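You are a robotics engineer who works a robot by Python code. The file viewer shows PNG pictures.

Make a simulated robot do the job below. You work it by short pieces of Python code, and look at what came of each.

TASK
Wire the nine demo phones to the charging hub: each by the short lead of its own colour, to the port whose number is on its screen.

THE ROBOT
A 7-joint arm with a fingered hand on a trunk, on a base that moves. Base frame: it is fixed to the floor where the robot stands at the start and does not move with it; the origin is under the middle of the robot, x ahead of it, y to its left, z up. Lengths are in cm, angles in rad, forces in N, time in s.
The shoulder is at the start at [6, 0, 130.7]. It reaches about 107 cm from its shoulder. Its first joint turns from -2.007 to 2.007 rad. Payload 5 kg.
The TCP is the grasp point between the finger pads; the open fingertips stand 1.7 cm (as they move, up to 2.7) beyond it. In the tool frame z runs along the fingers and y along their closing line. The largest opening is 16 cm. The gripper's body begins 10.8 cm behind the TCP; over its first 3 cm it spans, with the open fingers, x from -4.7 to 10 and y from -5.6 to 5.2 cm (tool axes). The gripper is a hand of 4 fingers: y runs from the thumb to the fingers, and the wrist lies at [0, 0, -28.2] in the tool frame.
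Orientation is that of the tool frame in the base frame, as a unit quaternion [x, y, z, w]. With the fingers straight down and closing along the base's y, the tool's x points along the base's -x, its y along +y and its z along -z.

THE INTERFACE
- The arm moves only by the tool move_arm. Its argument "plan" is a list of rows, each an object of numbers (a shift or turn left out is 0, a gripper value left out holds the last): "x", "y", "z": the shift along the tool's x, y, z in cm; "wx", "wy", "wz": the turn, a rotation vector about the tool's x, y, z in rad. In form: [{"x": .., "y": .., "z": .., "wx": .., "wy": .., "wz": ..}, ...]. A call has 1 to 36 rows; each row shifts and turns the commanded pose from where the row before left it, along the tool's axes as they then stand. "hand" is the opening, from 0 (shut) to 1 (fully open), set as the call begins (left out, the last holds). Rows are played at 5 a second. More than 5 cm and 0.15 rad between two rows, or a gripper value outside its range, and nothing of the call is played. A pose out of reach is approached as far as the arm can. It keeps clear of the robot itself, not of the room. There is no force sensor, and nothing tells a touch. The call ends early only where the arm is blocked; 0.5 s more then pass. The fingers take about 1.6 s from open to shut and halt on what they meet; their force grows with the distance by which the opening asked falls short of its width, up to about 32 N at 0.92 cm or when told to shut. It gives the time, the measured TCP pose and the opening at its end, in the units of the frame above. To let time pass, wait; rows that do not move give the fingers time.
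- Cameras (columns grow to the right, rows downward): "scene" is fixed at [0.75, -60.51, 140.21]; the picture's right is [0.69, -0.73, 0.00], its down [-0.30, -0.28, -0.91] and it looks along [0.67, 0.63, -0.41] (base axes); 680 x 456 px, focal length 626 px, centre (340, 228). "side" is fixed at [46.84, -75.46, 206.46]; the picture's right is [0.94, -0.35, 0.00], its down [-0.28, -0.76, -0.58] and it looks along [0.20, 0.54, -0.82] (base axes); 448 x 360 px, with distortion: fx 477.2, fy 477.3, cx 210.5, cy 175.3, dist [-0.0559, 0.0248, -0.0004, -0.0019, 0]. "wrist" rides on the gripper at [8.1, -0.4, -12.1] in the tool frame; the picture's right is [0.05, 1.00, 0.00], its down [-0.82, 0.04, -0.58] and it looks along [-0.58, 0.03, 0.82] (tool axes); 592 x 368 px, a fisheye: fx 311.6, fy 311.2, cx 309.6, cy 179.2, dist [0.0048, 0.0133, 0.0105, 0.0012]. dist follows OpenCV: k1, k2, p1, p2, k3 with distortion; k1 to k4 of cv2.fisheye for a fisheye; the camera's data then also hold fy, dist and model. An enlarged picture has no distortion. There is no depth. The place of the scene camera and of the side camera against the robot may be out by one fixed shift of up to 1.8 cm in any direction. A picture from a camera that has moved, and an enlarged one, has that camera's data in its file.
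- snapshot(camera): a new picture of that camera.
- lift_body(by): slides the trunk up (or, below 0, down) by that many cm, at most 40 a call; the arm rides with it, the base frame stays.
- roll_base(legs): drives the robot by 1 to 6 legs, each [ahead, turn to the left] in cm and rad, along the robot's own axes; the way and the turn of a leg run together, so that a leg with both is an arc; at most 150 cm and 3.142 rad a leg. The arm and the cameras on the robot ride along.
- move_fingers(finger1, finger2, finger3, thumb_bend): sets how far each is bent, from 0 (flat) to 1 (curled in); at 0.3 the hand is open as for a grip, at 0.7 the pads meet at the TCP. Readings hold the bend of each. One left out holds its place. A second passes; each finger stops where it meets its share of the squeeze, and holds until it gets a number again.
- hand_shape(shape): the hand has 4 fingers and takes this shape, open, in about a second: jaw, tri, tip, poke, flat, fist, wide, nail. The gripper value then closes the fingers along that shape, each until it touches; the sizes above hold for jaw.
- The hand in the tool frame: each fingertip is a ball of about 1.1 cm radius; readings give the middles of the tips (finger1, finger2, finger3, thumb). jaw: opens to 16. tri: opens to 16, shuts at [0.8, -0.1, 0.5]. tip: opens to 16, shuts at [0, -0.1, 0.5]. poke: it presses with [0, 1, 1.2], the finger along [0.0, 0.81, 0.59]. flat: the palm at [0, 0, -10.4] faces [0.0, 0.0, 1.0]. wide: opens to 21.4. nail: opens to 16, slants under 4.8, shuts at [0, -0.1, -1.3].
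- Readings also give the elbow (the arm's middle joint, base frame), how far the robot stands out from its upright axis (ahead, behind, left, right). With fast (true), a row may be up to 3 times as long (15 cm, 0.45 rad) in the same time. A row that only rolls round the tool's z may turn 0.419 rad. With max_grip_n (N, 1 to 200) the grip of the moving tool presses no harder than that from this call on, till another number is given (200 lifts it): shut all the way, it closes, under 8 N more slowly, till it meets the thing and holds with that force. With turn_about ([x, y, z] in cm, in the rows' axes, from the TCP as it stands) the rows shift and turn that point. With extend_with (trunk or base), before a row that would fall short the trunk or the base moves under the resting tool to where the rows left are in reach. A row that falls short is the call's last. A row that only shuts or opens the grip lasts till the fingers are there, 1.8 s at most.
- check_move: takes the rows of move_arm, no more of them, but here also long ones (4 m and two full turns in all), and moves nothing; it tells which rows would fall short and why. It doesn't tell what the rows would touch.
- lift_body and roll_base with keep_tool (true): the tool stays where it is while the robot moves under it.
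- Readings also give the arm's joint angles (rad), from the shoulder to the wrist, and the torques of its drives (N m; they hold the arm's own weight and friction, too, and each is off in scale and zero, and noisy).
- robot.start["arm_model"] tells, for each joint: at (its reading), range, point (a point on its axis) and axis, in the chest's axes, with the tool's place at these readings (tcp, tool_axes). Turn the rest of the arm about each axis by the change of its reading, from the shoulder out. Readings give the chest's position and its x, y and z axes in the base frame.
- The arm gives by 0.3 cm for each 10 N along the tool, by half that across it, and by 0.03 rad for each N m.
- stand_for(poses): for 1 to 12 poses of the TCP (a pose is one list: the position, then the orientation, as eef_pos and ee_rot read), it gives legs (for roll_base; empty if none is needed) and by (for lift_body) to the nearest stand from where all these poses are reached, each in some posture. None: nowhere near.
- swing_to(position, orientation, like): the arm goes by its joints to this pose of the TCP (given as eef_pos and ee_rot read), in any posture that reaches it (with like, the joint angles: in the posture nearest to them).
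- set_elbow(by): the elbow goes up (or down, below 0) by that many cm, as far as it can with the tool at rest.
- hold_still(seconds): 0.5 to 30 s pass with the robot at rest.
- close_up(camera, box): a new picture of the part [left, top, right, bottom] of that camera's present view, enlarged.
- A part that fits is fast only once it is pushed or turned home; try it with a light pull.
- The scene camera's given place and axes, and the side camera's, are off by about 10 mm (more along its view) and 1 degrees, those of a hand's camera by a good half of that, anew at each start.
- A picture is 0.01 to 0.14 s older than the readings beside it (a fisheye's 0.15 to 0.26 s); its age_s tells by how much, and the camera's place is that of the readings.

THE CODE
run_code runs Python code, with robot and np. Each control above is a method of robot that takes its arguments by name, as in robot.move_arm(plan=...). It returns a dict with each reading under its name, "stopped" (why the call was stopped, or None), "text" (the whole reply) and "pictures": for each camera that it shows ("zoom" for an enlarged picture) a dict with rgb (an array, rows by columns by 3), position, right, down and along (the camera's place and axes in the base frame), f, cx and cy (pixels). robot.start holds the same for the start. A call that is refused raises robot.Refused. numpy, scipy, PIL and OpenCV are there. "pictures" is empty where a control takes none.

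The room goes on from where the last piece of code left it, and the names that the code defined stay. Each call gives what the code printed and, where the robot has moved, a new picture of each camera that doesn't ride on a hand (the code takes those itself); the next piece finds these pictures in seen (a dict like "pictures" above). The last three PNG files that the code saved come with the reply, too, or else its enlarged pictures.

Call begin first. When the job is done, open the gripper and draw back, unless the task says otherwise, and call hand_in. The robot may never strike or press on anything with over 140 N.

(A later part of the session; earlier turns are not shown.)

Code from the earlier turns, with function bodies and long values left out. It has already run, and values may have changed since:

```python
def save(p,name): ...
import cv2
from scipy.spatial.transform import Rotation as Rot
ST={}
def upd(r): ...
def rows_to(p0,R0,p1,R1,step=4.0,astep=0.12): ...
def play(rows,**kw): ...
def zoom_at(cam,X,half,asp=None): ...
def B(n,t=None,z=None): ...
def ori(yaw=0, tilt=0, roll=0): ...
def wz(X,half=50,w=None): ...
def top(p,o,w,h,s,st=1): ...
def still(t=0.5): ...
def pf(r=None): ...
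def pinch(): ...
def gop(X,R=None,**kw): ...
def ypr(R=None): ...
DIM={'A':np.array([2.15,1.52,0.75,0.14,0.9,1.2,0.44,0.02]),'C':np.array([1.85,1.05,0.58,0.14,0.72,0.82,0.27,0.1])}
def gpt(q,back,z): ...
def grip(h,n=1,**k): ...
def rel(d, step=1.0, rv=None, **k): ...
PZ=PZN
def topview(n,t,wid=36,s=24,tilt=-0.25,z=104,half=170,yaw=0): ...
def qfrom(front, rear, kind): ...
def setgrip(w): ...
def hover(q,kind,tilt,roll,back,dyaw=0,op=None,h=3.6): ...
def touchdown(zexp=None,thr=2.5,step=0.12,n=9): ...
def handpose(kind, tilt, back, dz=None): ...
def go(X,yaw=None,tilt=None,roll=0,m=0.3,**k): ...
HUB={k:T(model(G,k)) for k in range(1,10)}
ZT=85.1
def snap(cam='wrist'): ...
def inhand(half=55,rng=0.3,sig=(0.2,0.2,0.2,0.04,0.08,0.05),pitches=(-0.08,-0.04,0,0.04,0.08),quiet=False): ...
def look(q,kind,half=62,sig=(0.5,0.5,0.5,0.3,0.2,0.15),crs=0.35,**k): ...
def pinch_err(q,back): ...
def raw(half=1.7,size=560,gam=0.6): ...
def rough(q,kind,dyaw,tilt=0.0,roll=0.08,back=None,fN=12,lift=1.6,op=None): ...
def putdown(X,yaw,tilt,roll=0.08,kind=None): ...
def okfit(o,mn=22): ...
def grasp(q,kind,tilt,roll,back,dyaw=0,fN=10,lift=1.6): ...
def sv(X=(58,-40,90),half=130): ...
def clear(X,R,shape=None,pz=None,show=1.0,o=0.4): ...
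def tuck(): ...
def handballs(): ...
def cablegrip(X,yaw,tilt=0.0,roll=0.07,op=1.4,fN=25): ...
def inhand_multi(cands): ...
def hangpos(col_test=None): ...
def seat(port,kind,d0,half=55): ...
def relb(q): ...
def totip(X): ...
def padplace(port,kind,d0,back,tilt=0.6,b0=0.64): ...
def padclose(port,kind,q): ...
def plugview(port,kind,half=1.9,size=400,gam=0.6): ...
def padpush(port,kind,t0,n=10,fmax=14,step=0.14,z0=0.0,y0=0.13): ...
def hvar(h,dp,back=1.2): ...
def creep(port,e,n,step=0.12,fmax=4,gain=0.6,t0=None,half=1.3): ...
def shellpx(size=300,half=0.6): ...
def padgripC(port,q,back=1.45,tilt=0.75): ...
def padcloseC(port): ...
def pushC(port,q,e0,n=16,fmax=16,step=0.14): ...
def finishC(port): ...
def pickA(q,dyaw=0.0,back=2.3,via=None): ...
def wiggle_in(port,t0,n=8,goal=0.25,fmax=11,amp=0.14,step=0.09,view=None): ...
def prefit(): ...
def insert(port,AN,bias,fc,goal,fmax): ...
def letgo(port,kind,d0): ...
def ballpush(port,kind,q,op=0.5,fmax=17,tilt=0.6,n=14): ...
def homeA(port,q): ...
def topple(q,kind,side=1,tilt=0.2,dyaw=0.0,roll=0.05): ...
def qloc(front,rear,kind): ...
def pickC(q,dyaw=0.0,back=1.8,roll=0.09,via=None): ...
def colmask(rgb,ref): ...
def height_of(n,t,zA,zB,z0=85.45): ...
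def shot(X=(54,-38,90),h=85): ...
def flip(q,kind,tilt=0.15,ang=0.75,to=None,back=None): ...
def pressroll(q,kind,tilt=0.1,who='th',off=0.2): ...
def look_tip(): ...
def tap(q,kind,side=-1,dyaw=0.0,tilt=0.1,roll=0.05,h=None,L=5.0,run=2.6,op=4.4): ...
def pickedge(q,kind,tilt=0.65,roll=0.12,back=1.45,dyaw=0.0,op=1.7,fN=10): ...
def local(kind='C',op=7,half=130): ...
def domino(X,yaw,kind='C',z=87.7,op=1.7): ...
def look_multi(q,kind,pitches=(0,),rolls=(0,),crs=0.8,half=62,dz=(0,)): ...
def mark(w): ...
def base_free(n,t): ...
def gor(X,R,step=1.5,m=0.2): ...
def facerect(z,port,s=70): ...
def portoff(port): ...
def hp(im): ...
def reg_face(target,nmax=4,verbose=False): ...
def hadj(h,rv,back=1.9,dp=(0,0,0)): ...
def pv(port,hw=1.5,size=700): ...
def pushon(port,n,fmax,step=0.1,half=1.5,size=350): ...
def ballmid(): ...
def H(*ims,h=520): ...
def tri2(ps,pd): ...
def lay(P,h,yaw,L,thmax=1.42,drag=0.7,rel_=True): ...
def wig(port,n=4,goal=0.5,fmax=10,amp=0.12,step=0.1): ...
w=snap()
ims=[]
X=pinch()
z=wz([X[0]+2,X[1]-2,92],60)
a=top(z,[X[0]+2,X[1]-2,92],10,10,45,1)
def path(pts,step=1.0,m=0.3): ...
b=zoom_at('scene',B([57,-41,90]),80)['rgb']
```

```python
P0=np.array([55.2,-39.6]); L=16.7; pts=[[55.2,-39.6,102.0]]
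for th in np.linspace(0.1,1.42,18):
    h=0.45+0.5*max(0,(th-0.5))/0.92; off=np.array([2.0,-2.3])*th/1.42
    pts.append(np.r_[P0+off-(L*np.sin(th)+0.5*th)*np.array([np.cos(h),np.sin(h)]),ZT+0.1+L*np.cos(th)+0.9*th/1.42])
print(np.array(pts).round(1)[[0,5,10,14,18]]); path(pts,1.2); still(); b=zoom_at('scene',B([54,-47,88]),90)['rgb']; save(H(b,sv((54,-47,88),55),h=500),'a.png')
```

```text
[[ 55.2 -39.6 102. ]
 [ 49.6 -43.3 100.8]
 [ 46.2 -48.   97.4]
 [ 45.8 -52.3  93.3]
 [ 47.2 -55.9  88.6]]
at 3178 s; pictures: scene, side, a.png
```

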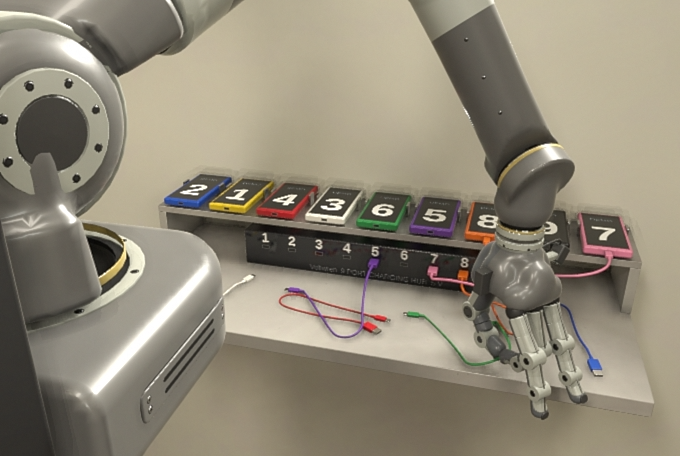

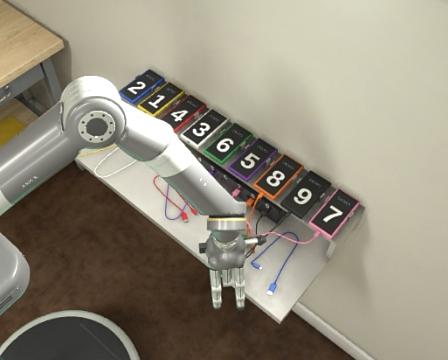

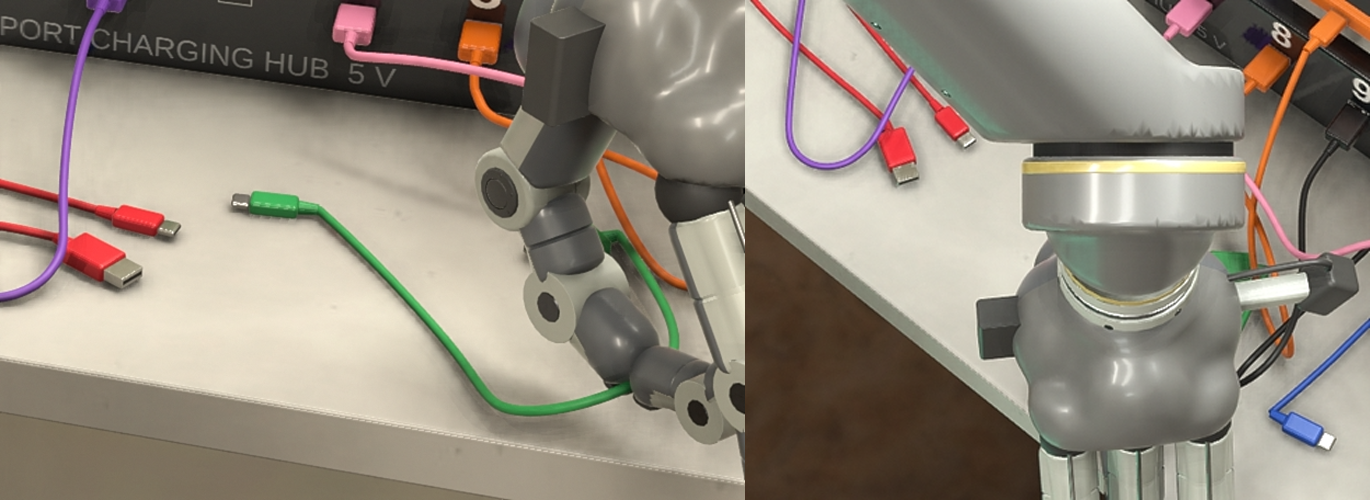

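```python
w=snap(); z=wz([54,-50,85.5],200,w); im=top(z,[54,-49,85.5],26,20,34,2); save(im,'a.png')
```

```text
at 3178 s; pictures: a.png
```

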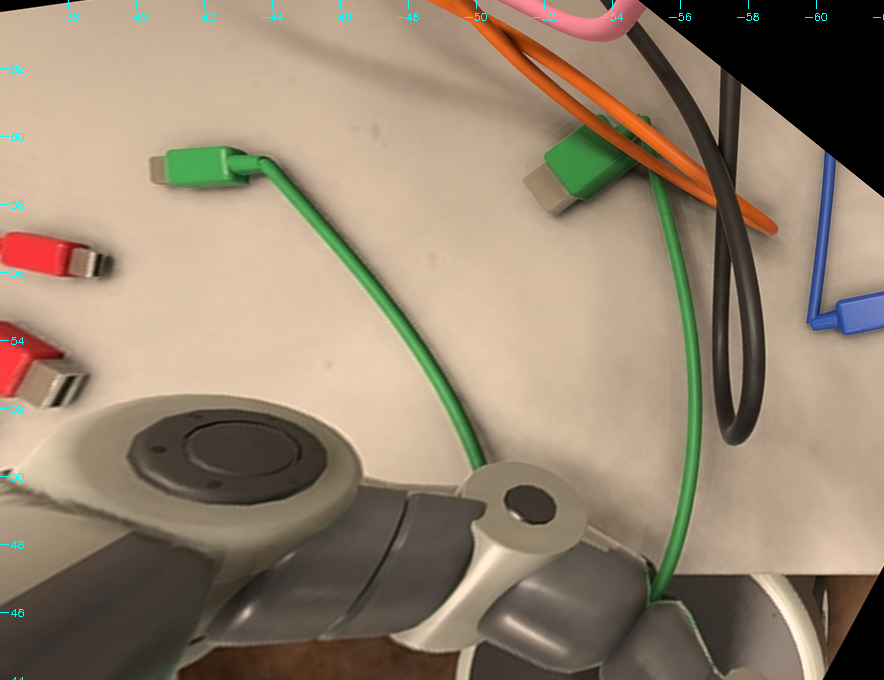

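```python
path([[44,-55,88.6],[40.5,-53.5,88.8],[41,-51,93],[45,-48.5,99],[50,-46,105],[52,-44,110],[52,-40,112]],0.9); still(); a=zoom_at('scene',B([54,-42,95]),110)['rgb']
go([52,-30,112],1.6,0,0,step=1.2,astep=0.1); go([55,-20.5,109.5],0.8,0,0,step=1.2,astep=0.1); still(2); X=pinch(); z=wz([X[0]-2,X[1]-2,92],70); b=top(z,[X[0]-2,X[1]-2,92],12,12,40,1)
save(H(a,b,zoom_at('scene',B([53,-23,90]),70)['rgb'],h=450),'a.png')
```

```text
at 3196 s; pictures: scene, side, a.png
```

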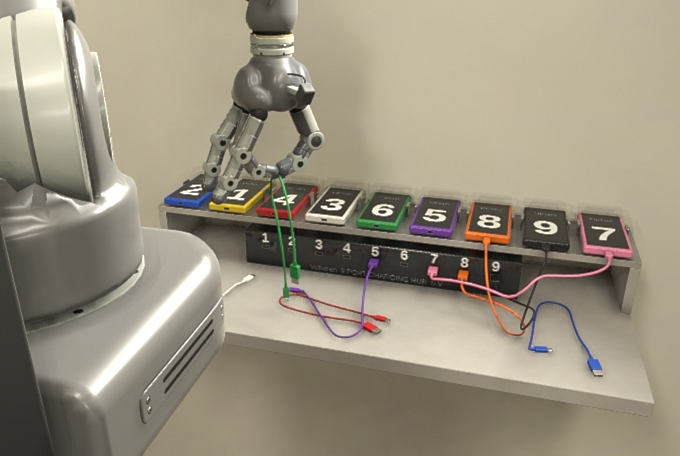

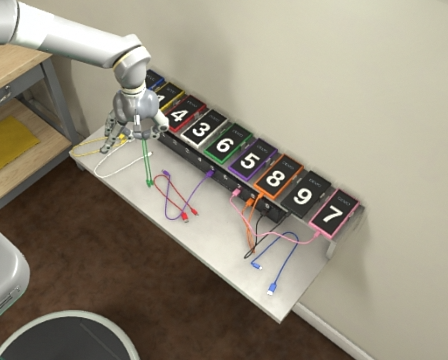

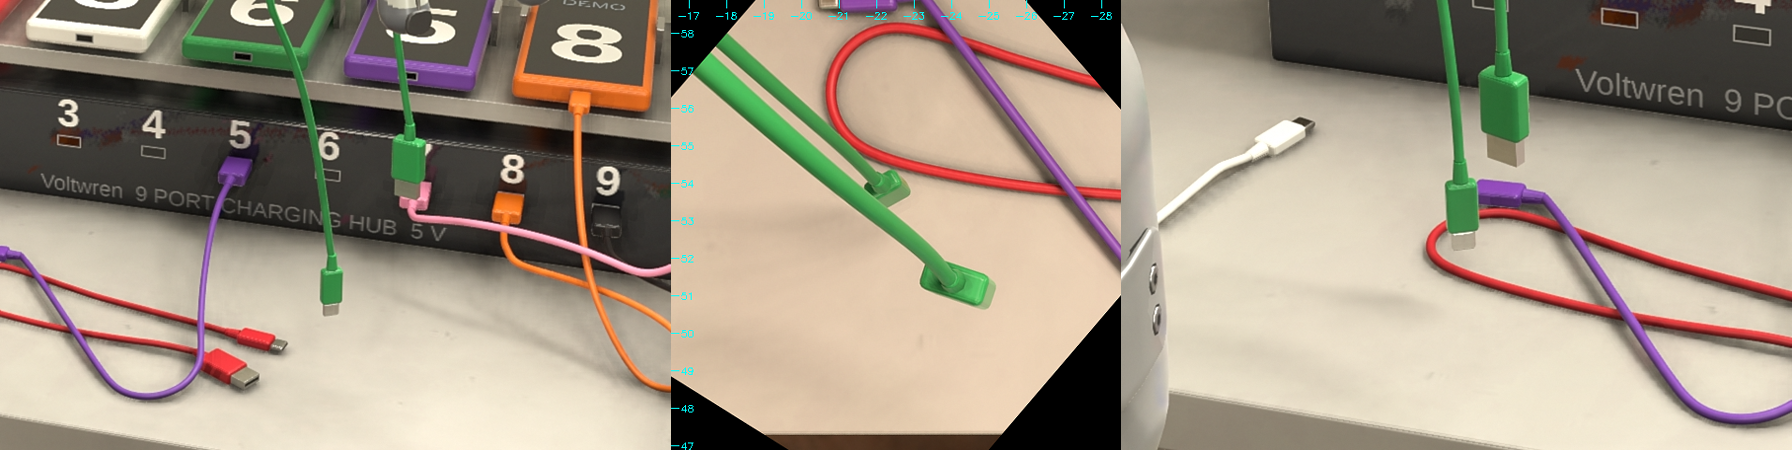

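```python
path([[56,-15,109],[56,-14.8,106.6],[55,-15.5,105.3],[55.8,-18.5,104],[56.5,-20.4,102.6],[56.3,-20.4,101.9],[54.5,-20,101.3],[52,-19.5,100.3],[49.5,-18.5,99]],0.7); still(); a=zoom_at('scene',B([53,-20,89]),80)['rgb']
path([[47.5,-16,97.5],[47,-12.5,95],[48.5,-9,92.5],[50.5,-6,90],[51.5,-4.5,88.5]],0.8); still(); b=zoom_at('scene',B([53,-17,87]),80)['rgb']
save(H(a,b,sv((55,-14,86),55),h=430),'a.png')
```

```text
at 3212 s; pictures: scene, side, a.png
```

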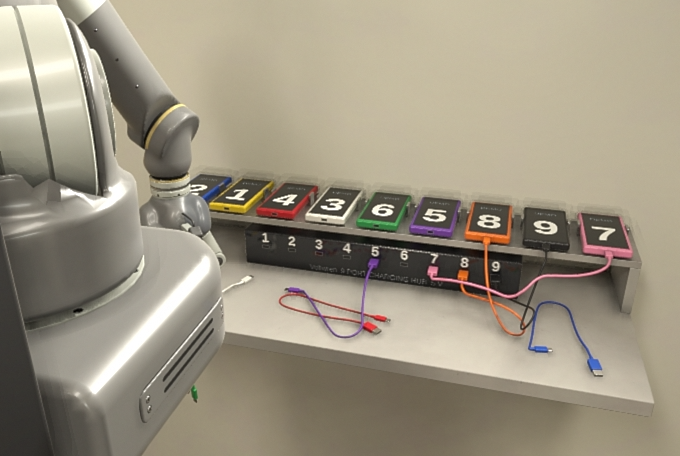

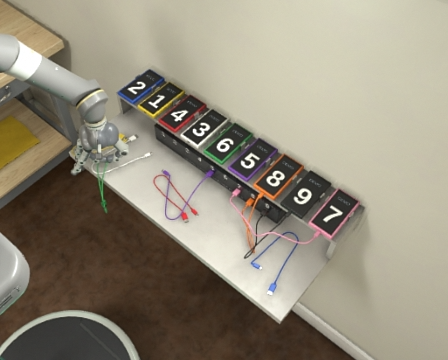

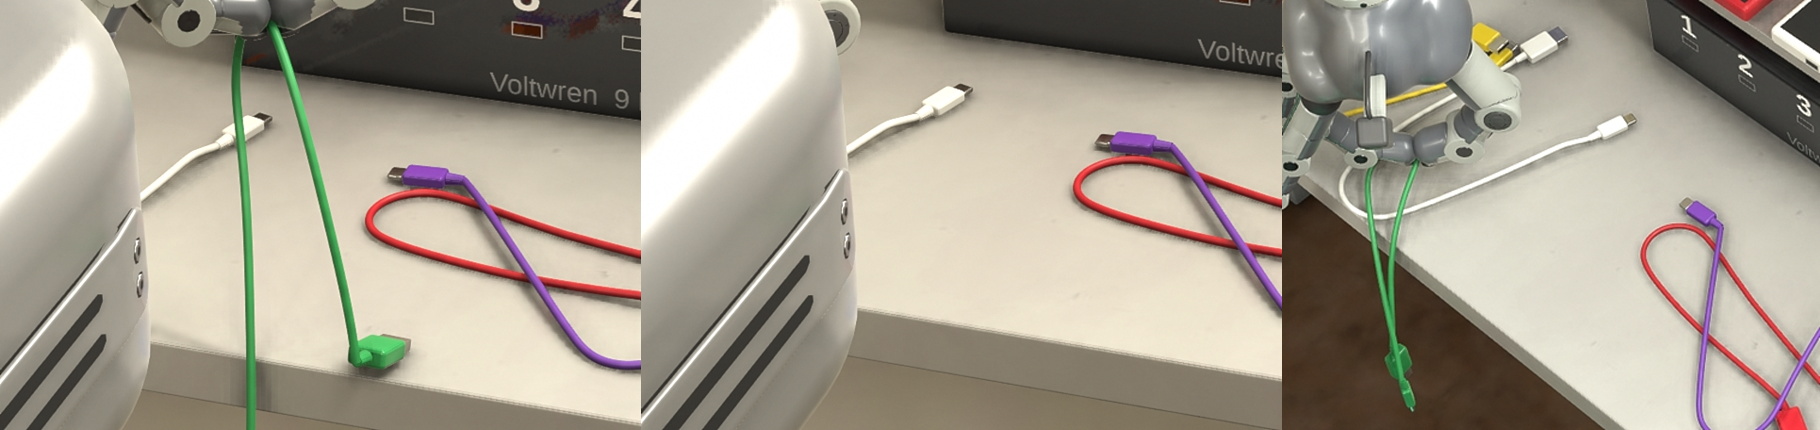

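```python
path([[49,-5,91],[44,-7,94],[41.5,-10,99],[41.5,-12,106],[42,-14,112]],1.0); go([55,-16,110],1.4,0,0,step=1.2,astep=0.1); still(2); X=pinch(); z=wz([X[0]-1,X[1]-3,92],70); b=top(z,[X[0]-1,X[1]-3,92],12,12,40,1)
save(H(b,zoom_at('scene',B([54,-19,90]),70)['rgb'],sv((55,-10,86),60),h=450),'a.png')
```

```text
at 3224 s; pictures: scene, side, a.png
```

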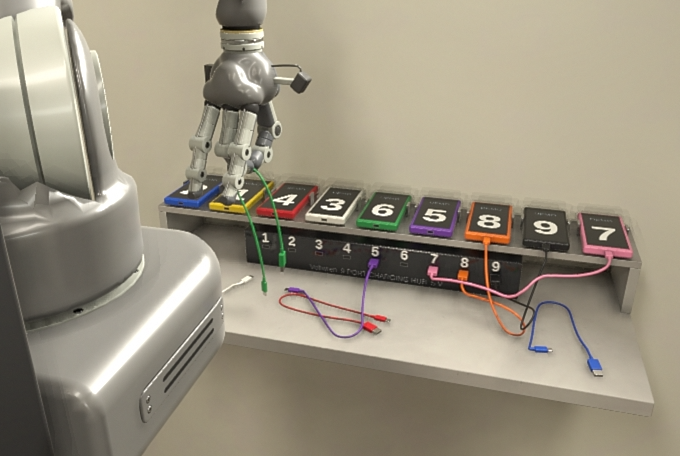

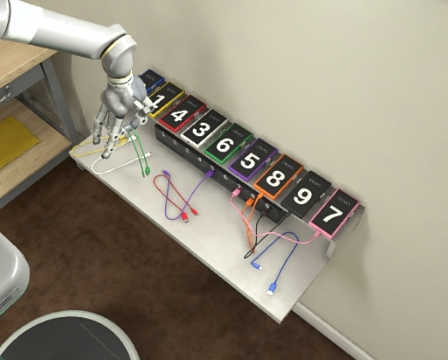

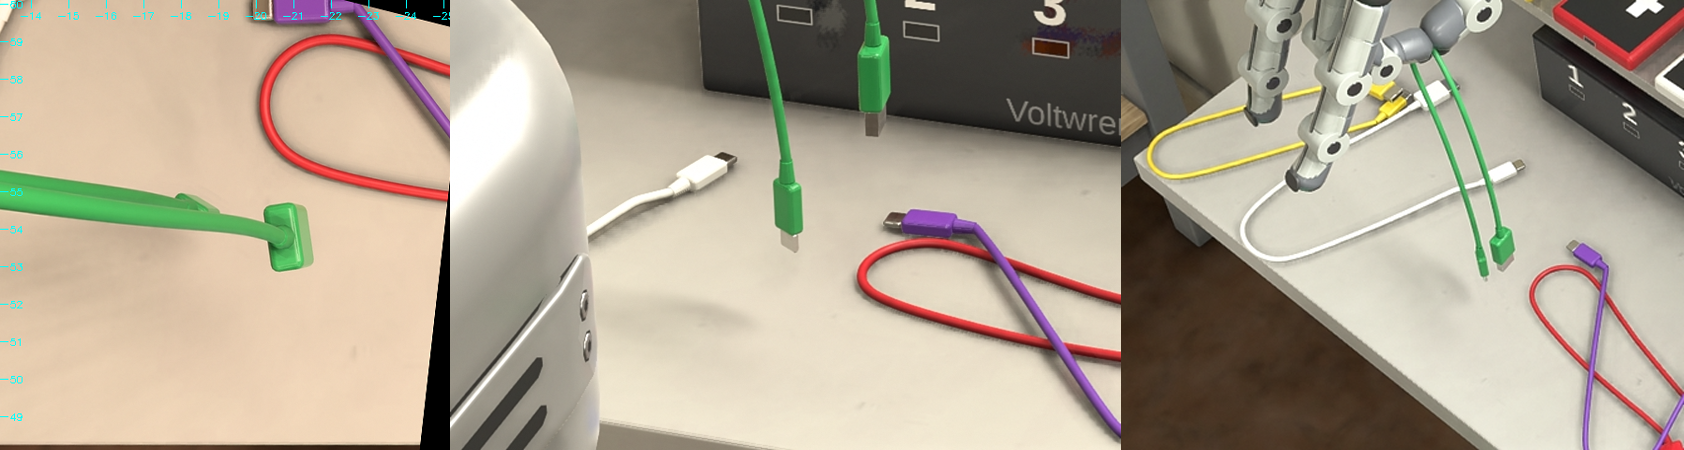

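```python
path([[57.5,-14,109],[57.5,-13.5,106.5],[57.2,-13.5,104.8],[55,-15.5,103.5],[53.2,-16.5,102.5],[53,-16.5,101.5],[53,-15.7,100.2],[53,-14.5,98.7]],0.6); still(); a=zoom_at('scene',B([53,-20,89]),70)['rgb']
go([53,-11.5,95],1.25,0,0,step=0.7); go([52.8,-8.5,91.5],1.1,0,0,step=0.7); go([52.5,-6,88.5],0.95,0,0,step=0.7); still(); b=zoom_at('scene',B([53,-17,87]),70)['rgb']
save(H(a,b,sv((55,-14,86),55),h=430),'a.png')
```

```text
at 3238 s; pictures: scene, side, a.png
```

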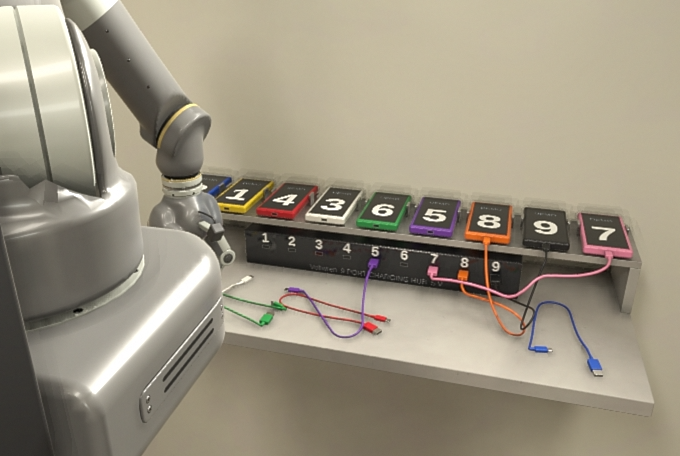

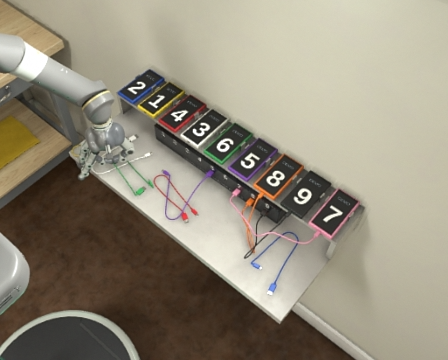

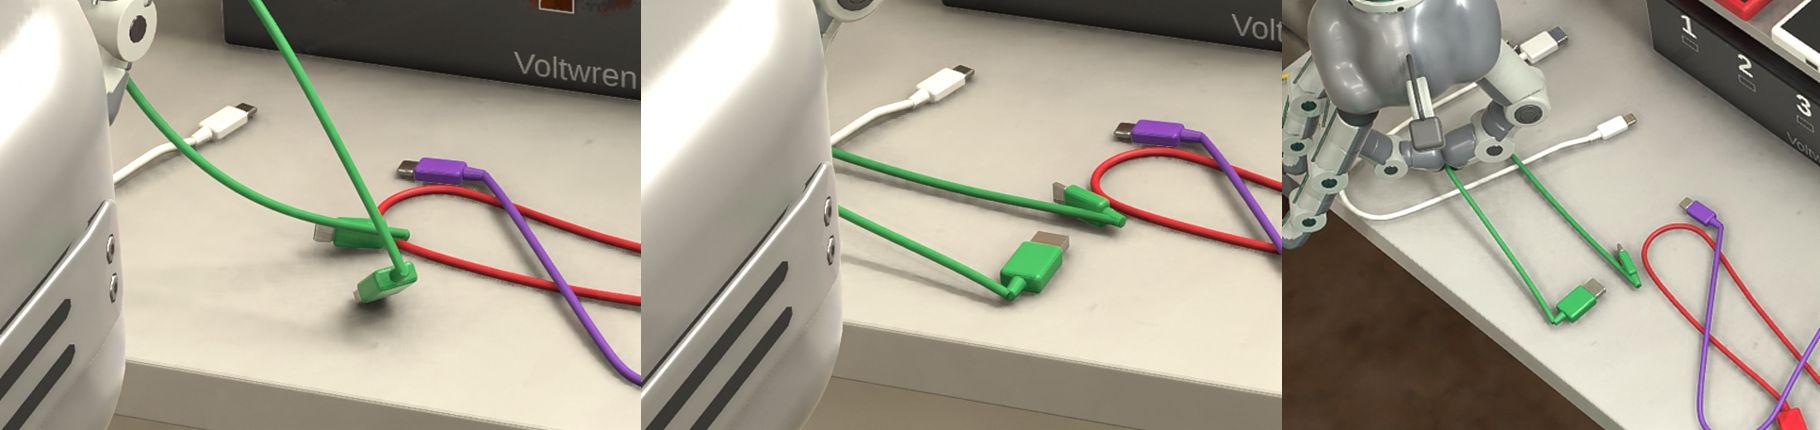

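```python
rel([0.3,1.2,-0.8],0.5); still(); grip(2.0/16,max_grip_n=200); still(); rel([0,0,2],0.8); rel([0,0,6],2); setgrip(14); go([50,-14,104],0,0.0); im=topview(52,-14,40,28,z=106,half=190); ST['yaw']=0; save(im,'a.png'); print(ST['r']['joint angles'])
```

```text
[-0.712, 0.876, -0.799, 1.655, -2.086, -1.4, 1.672]
at 3248 s; pictures: scene, side, a.png
```

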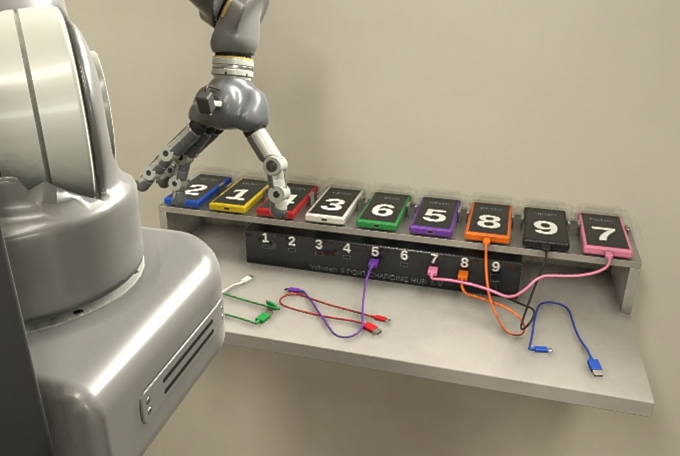

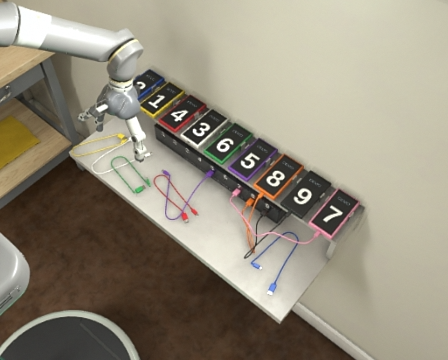

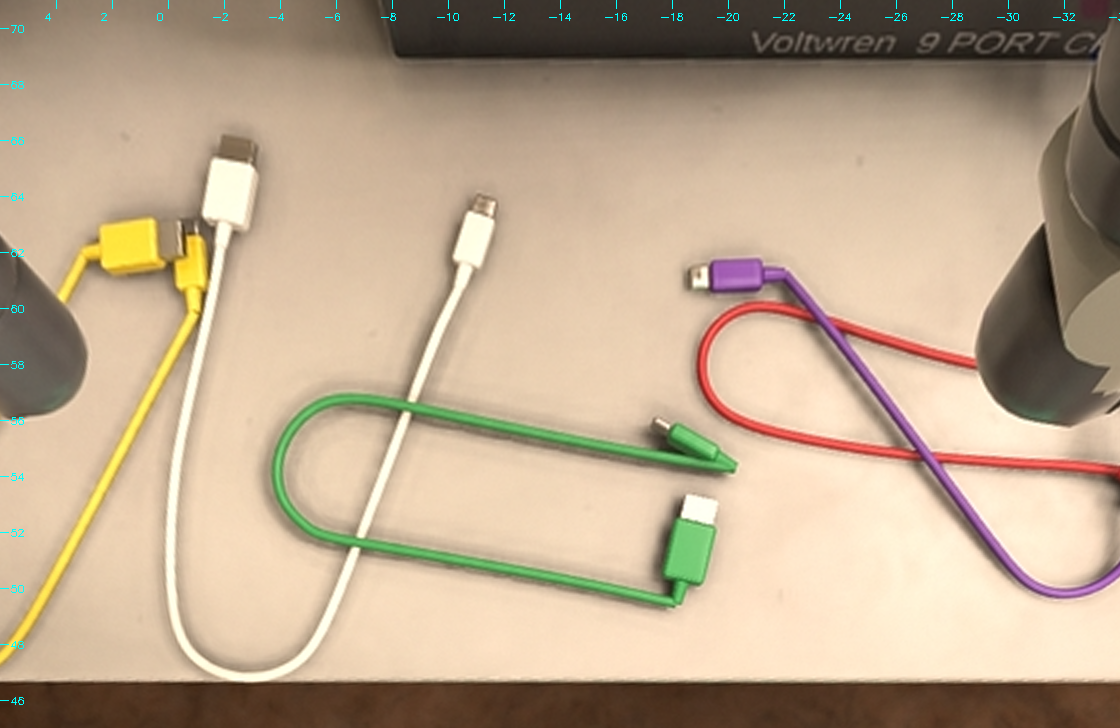

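```python
def pickA2(q,dyaw=0.0,back=2.3,tilt=0.68,roll=0.125,via=None):
    y=q[3]+dyaw; op=2.2+abs(dyaw); setgrip(op); X=gpt(q,back,98)
    go([min(X[0],56),X[1],99] if via is None else via,y,tilt,0.1)
    q,o=hover(q,'A',tilt,roll,back,dyaw=dyaw,op=op); okfit(o)
    im=grasp(q,'A',tilt,roll,back,dyaw=dyaw,fN=12); ST['yaw']=ypr()[0]+2*np.pi*round((y-ypr()[0])/2/np.pi); return im
q=qfrom((695,525),(684,582),'A'); print(q)
im=pickA2(q,dyaw=-0.27,roll=0.145,back=2.25); save(im,'a.png'); print(ST['r']['joint angles'])
```

```text
[ 51.846 -18.743  85.475  -0.191  -0.03    0.   ]
clearance [('f1', 'table', 0.32)]
plug [ 52.43 -18.86  85.54  -0.27  -0.03   0.  ] fit 50/63 balls [-2.32  2.17  3.19] [-3.31 -2.64  2.62]
plug [ 52.29 -18.94  85.4   -0.32  -0.17  -0.01] fit 41/45 balls [-1.93  2.17  1.58] [-2.97 -2.61  0.83]
plug [ 51.69 -18.57  85.79  -0.23  -0.17  -0.01] fit 38/52 balls [-0.94  2.41  1.2 ] [-2.43 -2.22  0.35]
plug [ 51.41 -18.55  86.02  -0.25  -0.19  -0.01] fit 40/45 balls [-1.44  2.23  1.03] [-2.8  -2.45  0.22]
touch [ 49.295 -18.289  86.61 ] [-0.273 -0.461  2.955]
plug [ 50.84 -18.59  86.4   -0.09  -0.24   0.03] fit 52/67 balls [-0.39  2.57  0.31] [-2.41 -1.75 -0.5 ]
touch [ 48.504 -18.446  86.658] [ 0.093 -0.717  5.831]
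plug [ 50.71 -18.68  86.37  -0.12  -0.22   0.05] fit 50/63 balls [-1.14  2.27  0.1 ] [-3.06 -2.12 -0.55]
nail 0.0 [0.26, 0.75, 0.27, 0.84] [[3.0, 9.58, 0.44], [-0.06, 0.61, -0.98], [-3.0, 9.38, 0.47], [-0.02, -1.0, -1.33]]
in hand: tilt 0.755 yaw -0.009 roll -0.087 pos [-0.938 -0.346  1.106] fit 8 7 0.0052 balls [-2.08  0.85  1.  ] [-2.33 -0.77  1.08]
[-1.229, 1.358, -0.806, 2.281, -0.033, -0.607, 0.428]
at 3275 s; pictures: scene, side, a.png
```

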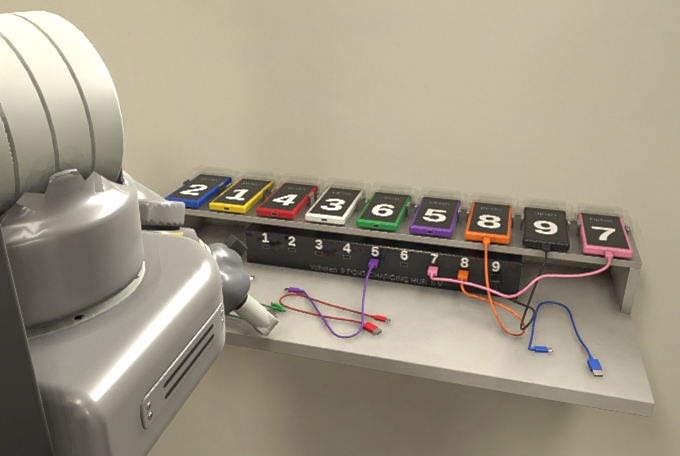

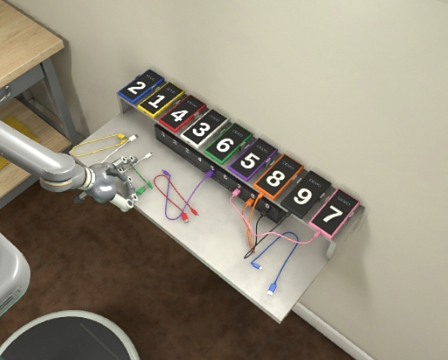

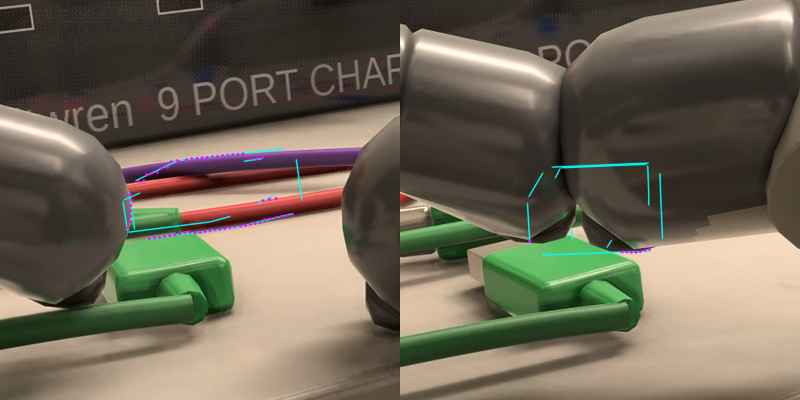

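```python
rel([0,0,2],1); go([50.5,-18.5,92],-0.2,0.05,0.05); im=local('A',op=8); save(cv2.resize(im,(600,600)),'a.png')
```

```text
at 3282 s; pictures: scene, side, a.png
```

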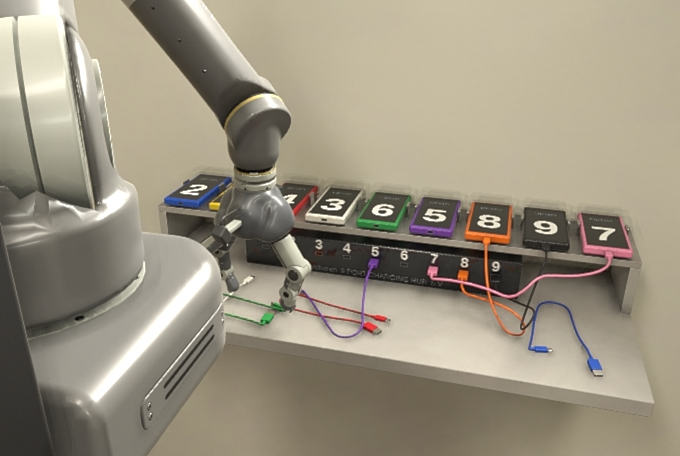

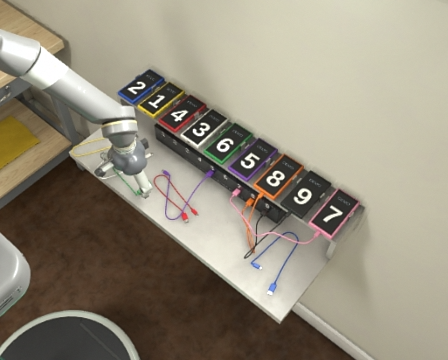

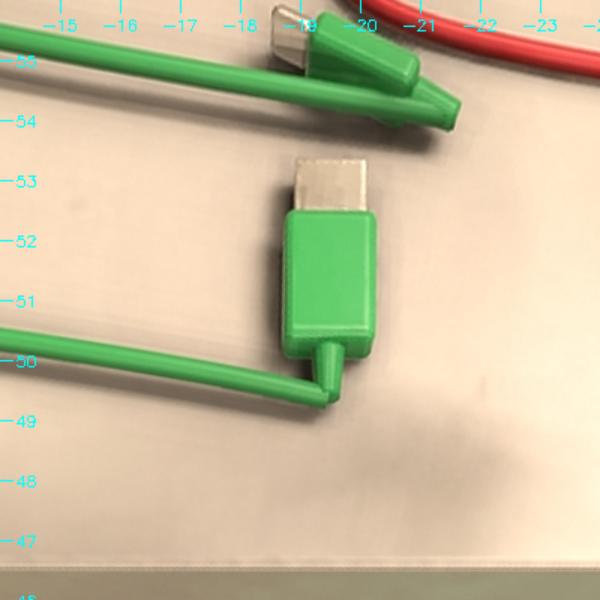

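```python
q=qloc((330/1.5,212/1.5),(328/1.5,345/1.5),'A'); print(q)
im=rough(q,'A',0.0,0.0,0.08,back=0.95,lift=0.8); ST['yaw']=ypr()[0]
go([51,-20.5,87.6],-0.7,0,0.08,step=0.8,m=None); q=putdown([50.8,-22],-1.25,0.0); q,o=look(q,'A'); save(np.hstack([im,o['im']]),'a.png'); print(ST['r']['joint angles'])
```

```text
[ 51.983 -19.493  85.475  -0.015  -0.03    0.   ]
clearance []
plug [ 52.48 -19.43  85.42  -0.    -0.     0.03] fit 103/118 balls [-1.32  2.25  3.36] [-1.42 -2.33  3.4 ]
plug [ 52.48 -19.36  85.47  -0.01  -0.    -0.  ] fit 113/130 balls [-1.03  2.27  1.7 ] [-1.02 -2.32  1.61]
touch [ 51.547 -19.396  86.099] [-0.229 -0.552  4.893]
nail 0.61 [0.19, 0.73, 0.19, 0.58] [[3.08, 10.42, -0.01], [0.04, 1.33, -1.2], [-2.94, 10.45, -0.14], [-0.08, -1.79, -1.38]]
touch [ 50.769 -22.017  86.937] [ 0.244 -1.458  2.673]
plug [ 51.24 -21.98  86.95  -0.98   0.29  -0.05] fit 72/83 balls [1.3  1.89 2.5 ] [-0.1  -2.72  2.34]
[-0.557, 1.026, -0.648, 1.963, -1.655, -0.663, 1.977]
at 3309 s; pictures: scene, side, a.png
```

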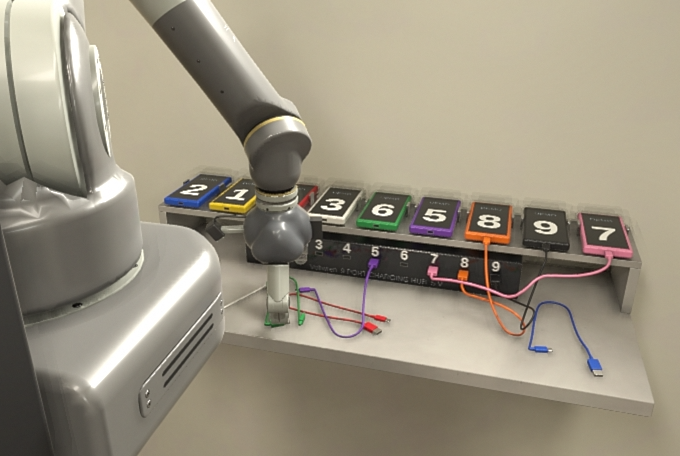

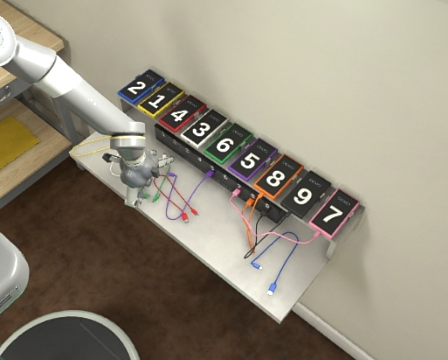

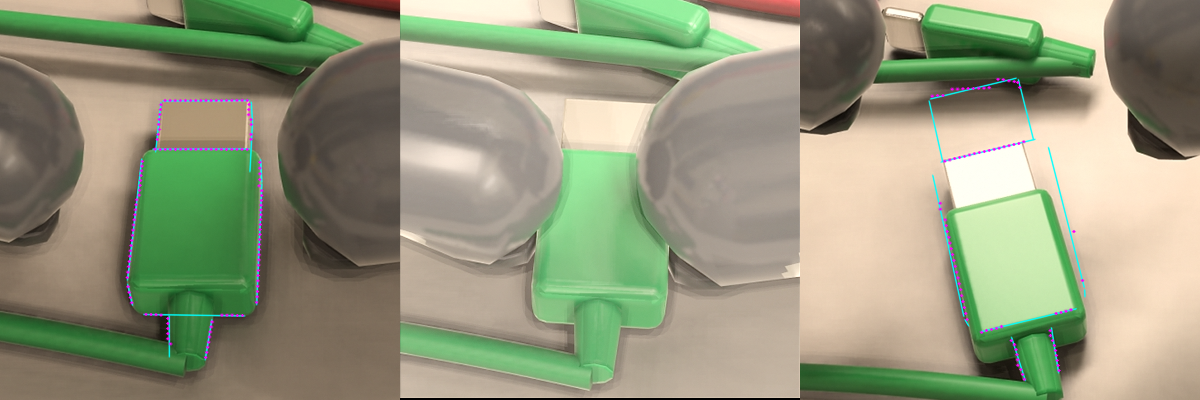

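```python
rel([0,0,8],2); setgrip(14); go([51,-20,104],0,0.0); im=topview(52,-20,40,28,z=106,half=190); ST['yaw']=0; save(im,'a.png')
```

```text
at 3316 s; pictures: scene, side, a.png
```

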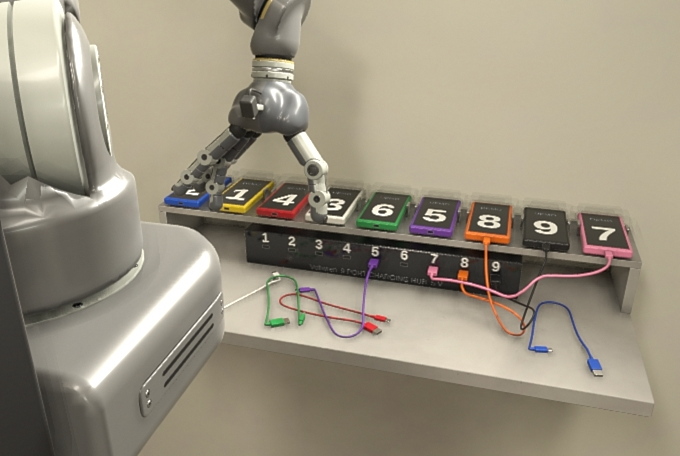

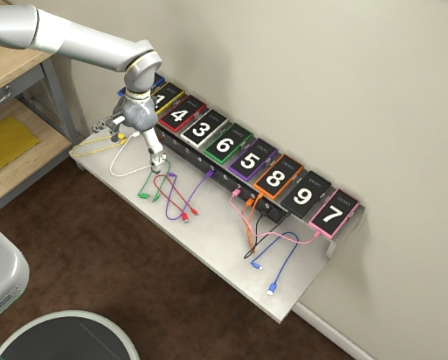

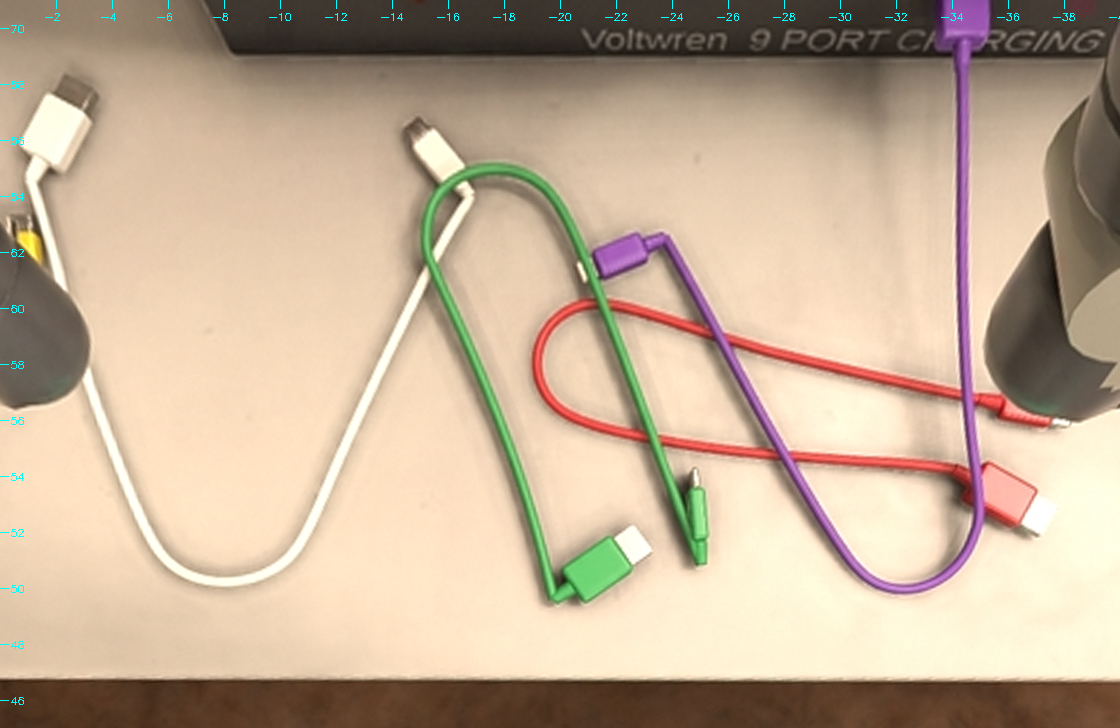

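```python
def pickG(q,kind,dyaw=0.0,back=2.3,tilt=0.68,roll=0.125,fN=12,via=None):
    d=DIM[kind]; y=q[3]+dyaw; op=d[1]+0.7+abs(dyaw); setgrip(op); X=gpt(q,back,ZT+4.2)
    go([min(X[0],57),X[1],97] if via is None else via,y,0.15,0.08); go(X,y,0.15,0.08,step=2); still(); q,o=look(q,kind,sig=(1,1,0.06,0.3,0.08,0.04),crs=0.6); okfit(o); ims=[o['im']]; q0=q.copy()
    y=q[3]+dyaw; R=ori(y,tilt,roll); print([c for c in clear(gpt(q,back,ZT+1.4),R,show=0.6) if not(c[1]=='table' and c[0] in('f2','th'))])
    go(gpt(q,back,ZT+3.6),y,tilt,roll); gop(gpt(q,back,ZT+2.1),R,step=1.0); still()
    def lk():
        q1,o=look(q0,kind,sig=(0.2,0.2,0.08,0.03,0.02,0.02),crs=0.2); e=q1-q0; ok=np.abs(e[:3]).max()<0.45 and abs(e[3])<0.08 and o['good']>0.7*o['n']
        if not ok: print('rejected')
        return (q1 if ok else q0),o
    for i in range(2):
        q,o=lk(); dd=pinch_err(q,back)
        if np.linalg.norm(dd)<0.12: break
        rel(dd); still()
    touchdown(); q,o=lk(); ims.append(o['im']); print('err',pinch_err(q,back).round(2)); ST['kind']=kind; ST['yaw']=y; ST['q0']=q; ST['b0']=o['b']
    return q,ims
def closeG(q,kind,tilt,roll,fN=12):
    grip(0.0,max_grip_n=fN); still(0.8); rel([0,0,0.8]); rel([0,0,0.8]); still(); pf(); b=ST['b0']
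    ST['hand']=handpose(kind,tilt,-(b[0][0]+b[1][0])/2,1.1 if kind=='C' else 1.2); ST['hand']=(ST['hand'][0],ST['hand'][1]@Rot.from_euler('x',-roll/2).as_matrix())
    q,o2=inhand(rng=0.35,sig=(0.3,0.3,0.3,0.04,0.08,0.06)); return o2['im']
q=qfrom((622,552),(574,585),'A'); print(q)
q,ims=pickG(q,'A',dyaw=-0.1,back=2.05,roll=0.13); save(np.hstack(ims),'a.png')
```

```text
[ 51.051 -21.872  85.475  -0.969  -0.03    0.   ]
plug [ 51.26 -22.05  85.39  -0.97  -0.01  -0.01] fit 96/107 balls [-1.92  2.12  4.  ] [-2.39 -2.44  3.78]
[('f1', 'table', 0.13)]
plug [ 51.36 -22.14  85.48  -0.96   0.05   0.01] fit 63/74 balls [-1.89  2.53  2.19] [-2.48 -2.01  1.77]
plug [ 51.33 -22.17  85.35  -0.96   0.05   0.01] fit 66/75 balls [-1.71  2.24  2.18] [-2.3  -2.3   1.76]
touch [ 49.912 -20.595  86.655] [-1.923  0.207  4.785]
plug [ 51.4  -22.18  85.43  -0.96  -0.    -0.01] fit 51/54 balls [-1.81  2.1   1.58] [-2.36 -2.43  1.07]
err [0.1  0.03 0.  ]
at 3334 s; pictures: scene, side, a.png
```

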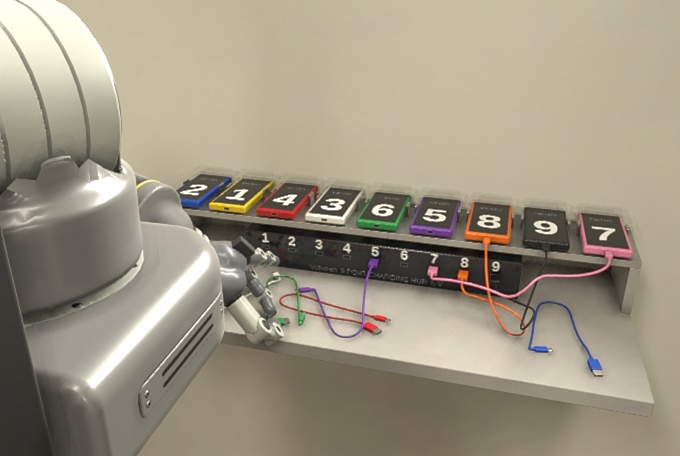

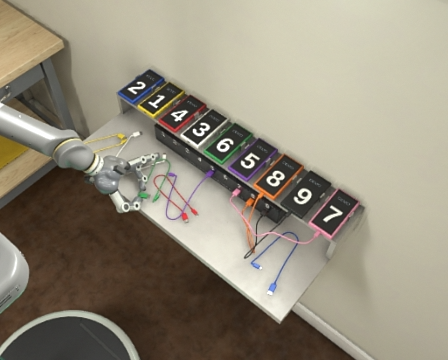

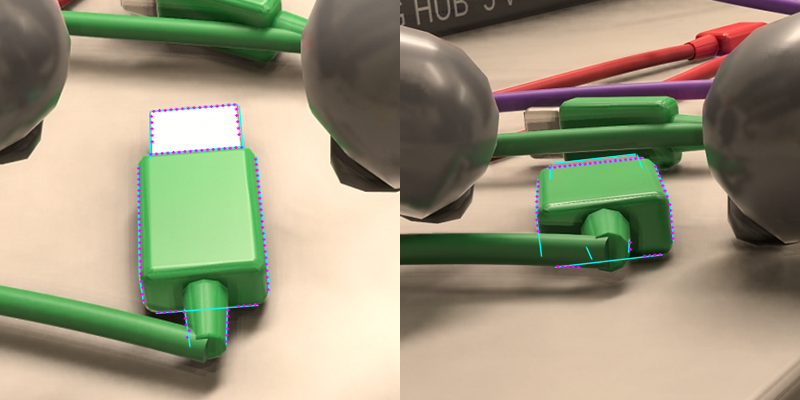

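```python
im=closeG(q,'A',0.68,0.13); save(cv2.resize(im,(500,500)),'a.png')
```

```text
nail 0.56 [0.24, 0.73, 0.25, 0.58] [[3.04, 9.78, 0.34], [-0.06, 1.27, -1.04], [-2.92, 9.74, 0.31], [-0.01, -1.83, -1.23]]
in hand: tilt 0.636 yaw -0.010 roll -0.052 pos [-0.946 -0.272  0.956] fit 46 42 0.0009 balls [-1.91  1.47  1.16] [-2.04 -1.64  1.12]
at 3339 s; pictures: scene, side, a.png
```

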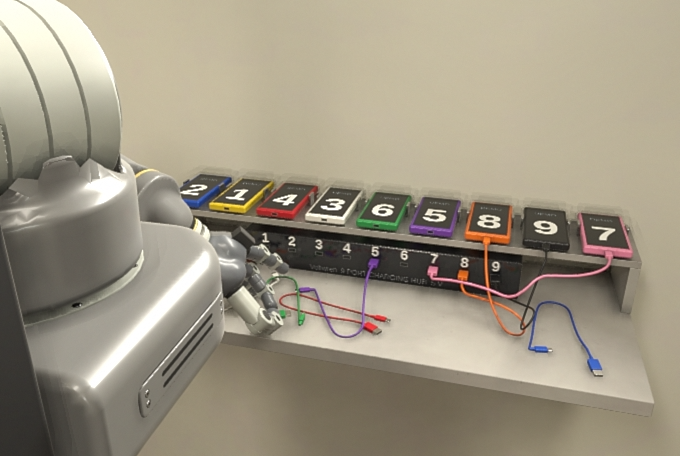

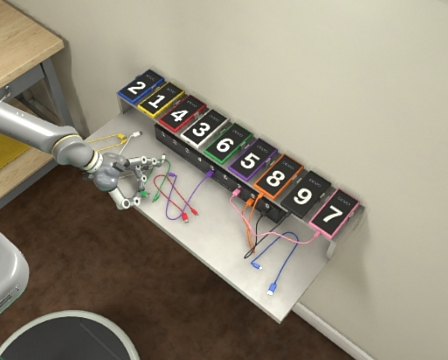

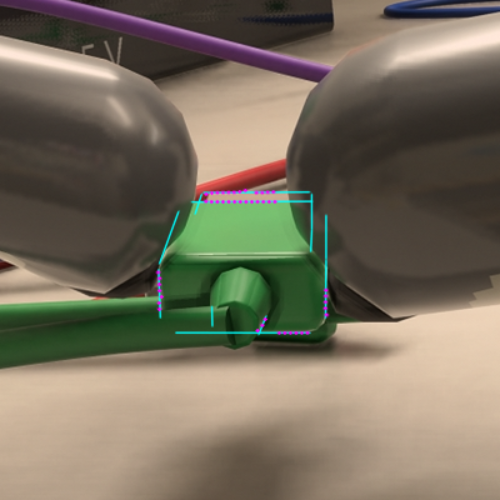

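```python
go([51,-20.5,95],-1.05,0.6,0.1,step=1.0,m=None); go([53,-21,106],-0.7,0.55,0.05,step=1.5,astep=0.06); go([54,-21,116],-0.3,0.5,0,step=1.5,astep=0.06); go([55,-19,123],0,0.5,0,step=1.5,astep=0.06); still(1.5)
a=zoom_at('scene',B([53,-20,103]),150)['rgb']; b=sv((53,-20,92),60); save(H(a,b,raw(half=2.2,size=400),h=480),'a.png'); print(ST['r']['joint angles'])
```

```text
[-1.251, 0.361, -1.312, 2.14, -2.272, -0.564, 1.208]
at 3349 s; pictures: scene, side, a.png
```

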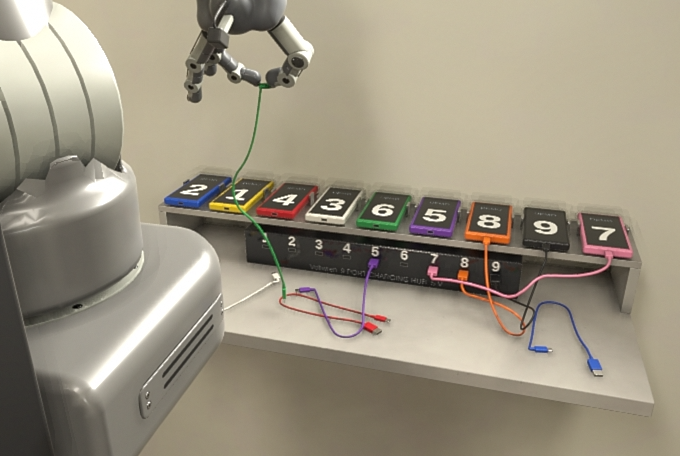

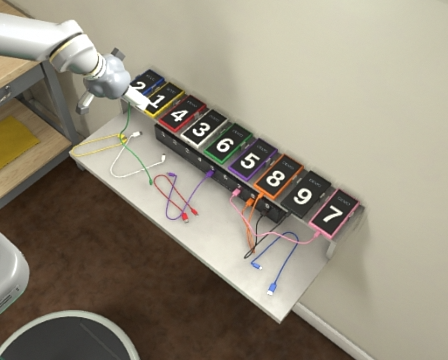

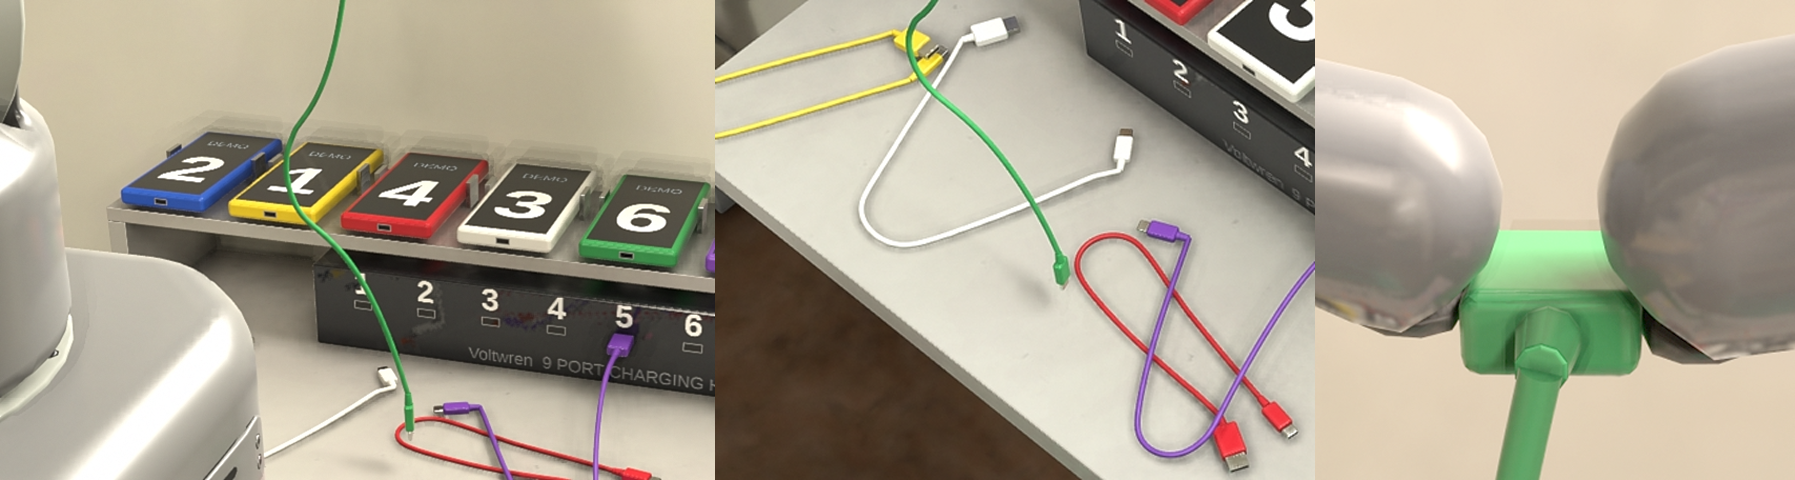

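```python
port=HUB[6]; path([[54,-14,123],[54,-14,121]],1.0); still(1); path([[54,-15,120],[54.5,-18,118],[55,-22,115.5]],0.8); still(); a=zoom_at('scene',B([54,-22,95]),110)['rgb']
go([56.5,-29,109.5],0,0.55,0,step=1.2); go([58.5,-35,101],0,0.6,0.03,step=1.2); go([61,-38.1,93.5],0,0.63,0.06,step=1.2); go([62.5,-38.1,89.9],0,0.63,0.06,step=1.0); still(); upd(robot.set_elbow(by=30)); print(ST['r']['joint angles'])
q,o=inhand(); save(H(a,zoom_at('scene',B([56,-28,88]),100)['rgb'],o['im'],h=430),'a.png')
```

```text
[0.141, 1.005, -0.237, 1.902, -0.609, -0.604, -0.766]
in hand: tilt 0.607 yaw -0.023 roll -0.044 pos [-0.962 -0.263  0.906] fit 54 50 0.0037 balls [-1.88  1.44  1.15] [-2.21 -1.63  1.26]
at 3365 s; pictures: scene, side, a.png
```

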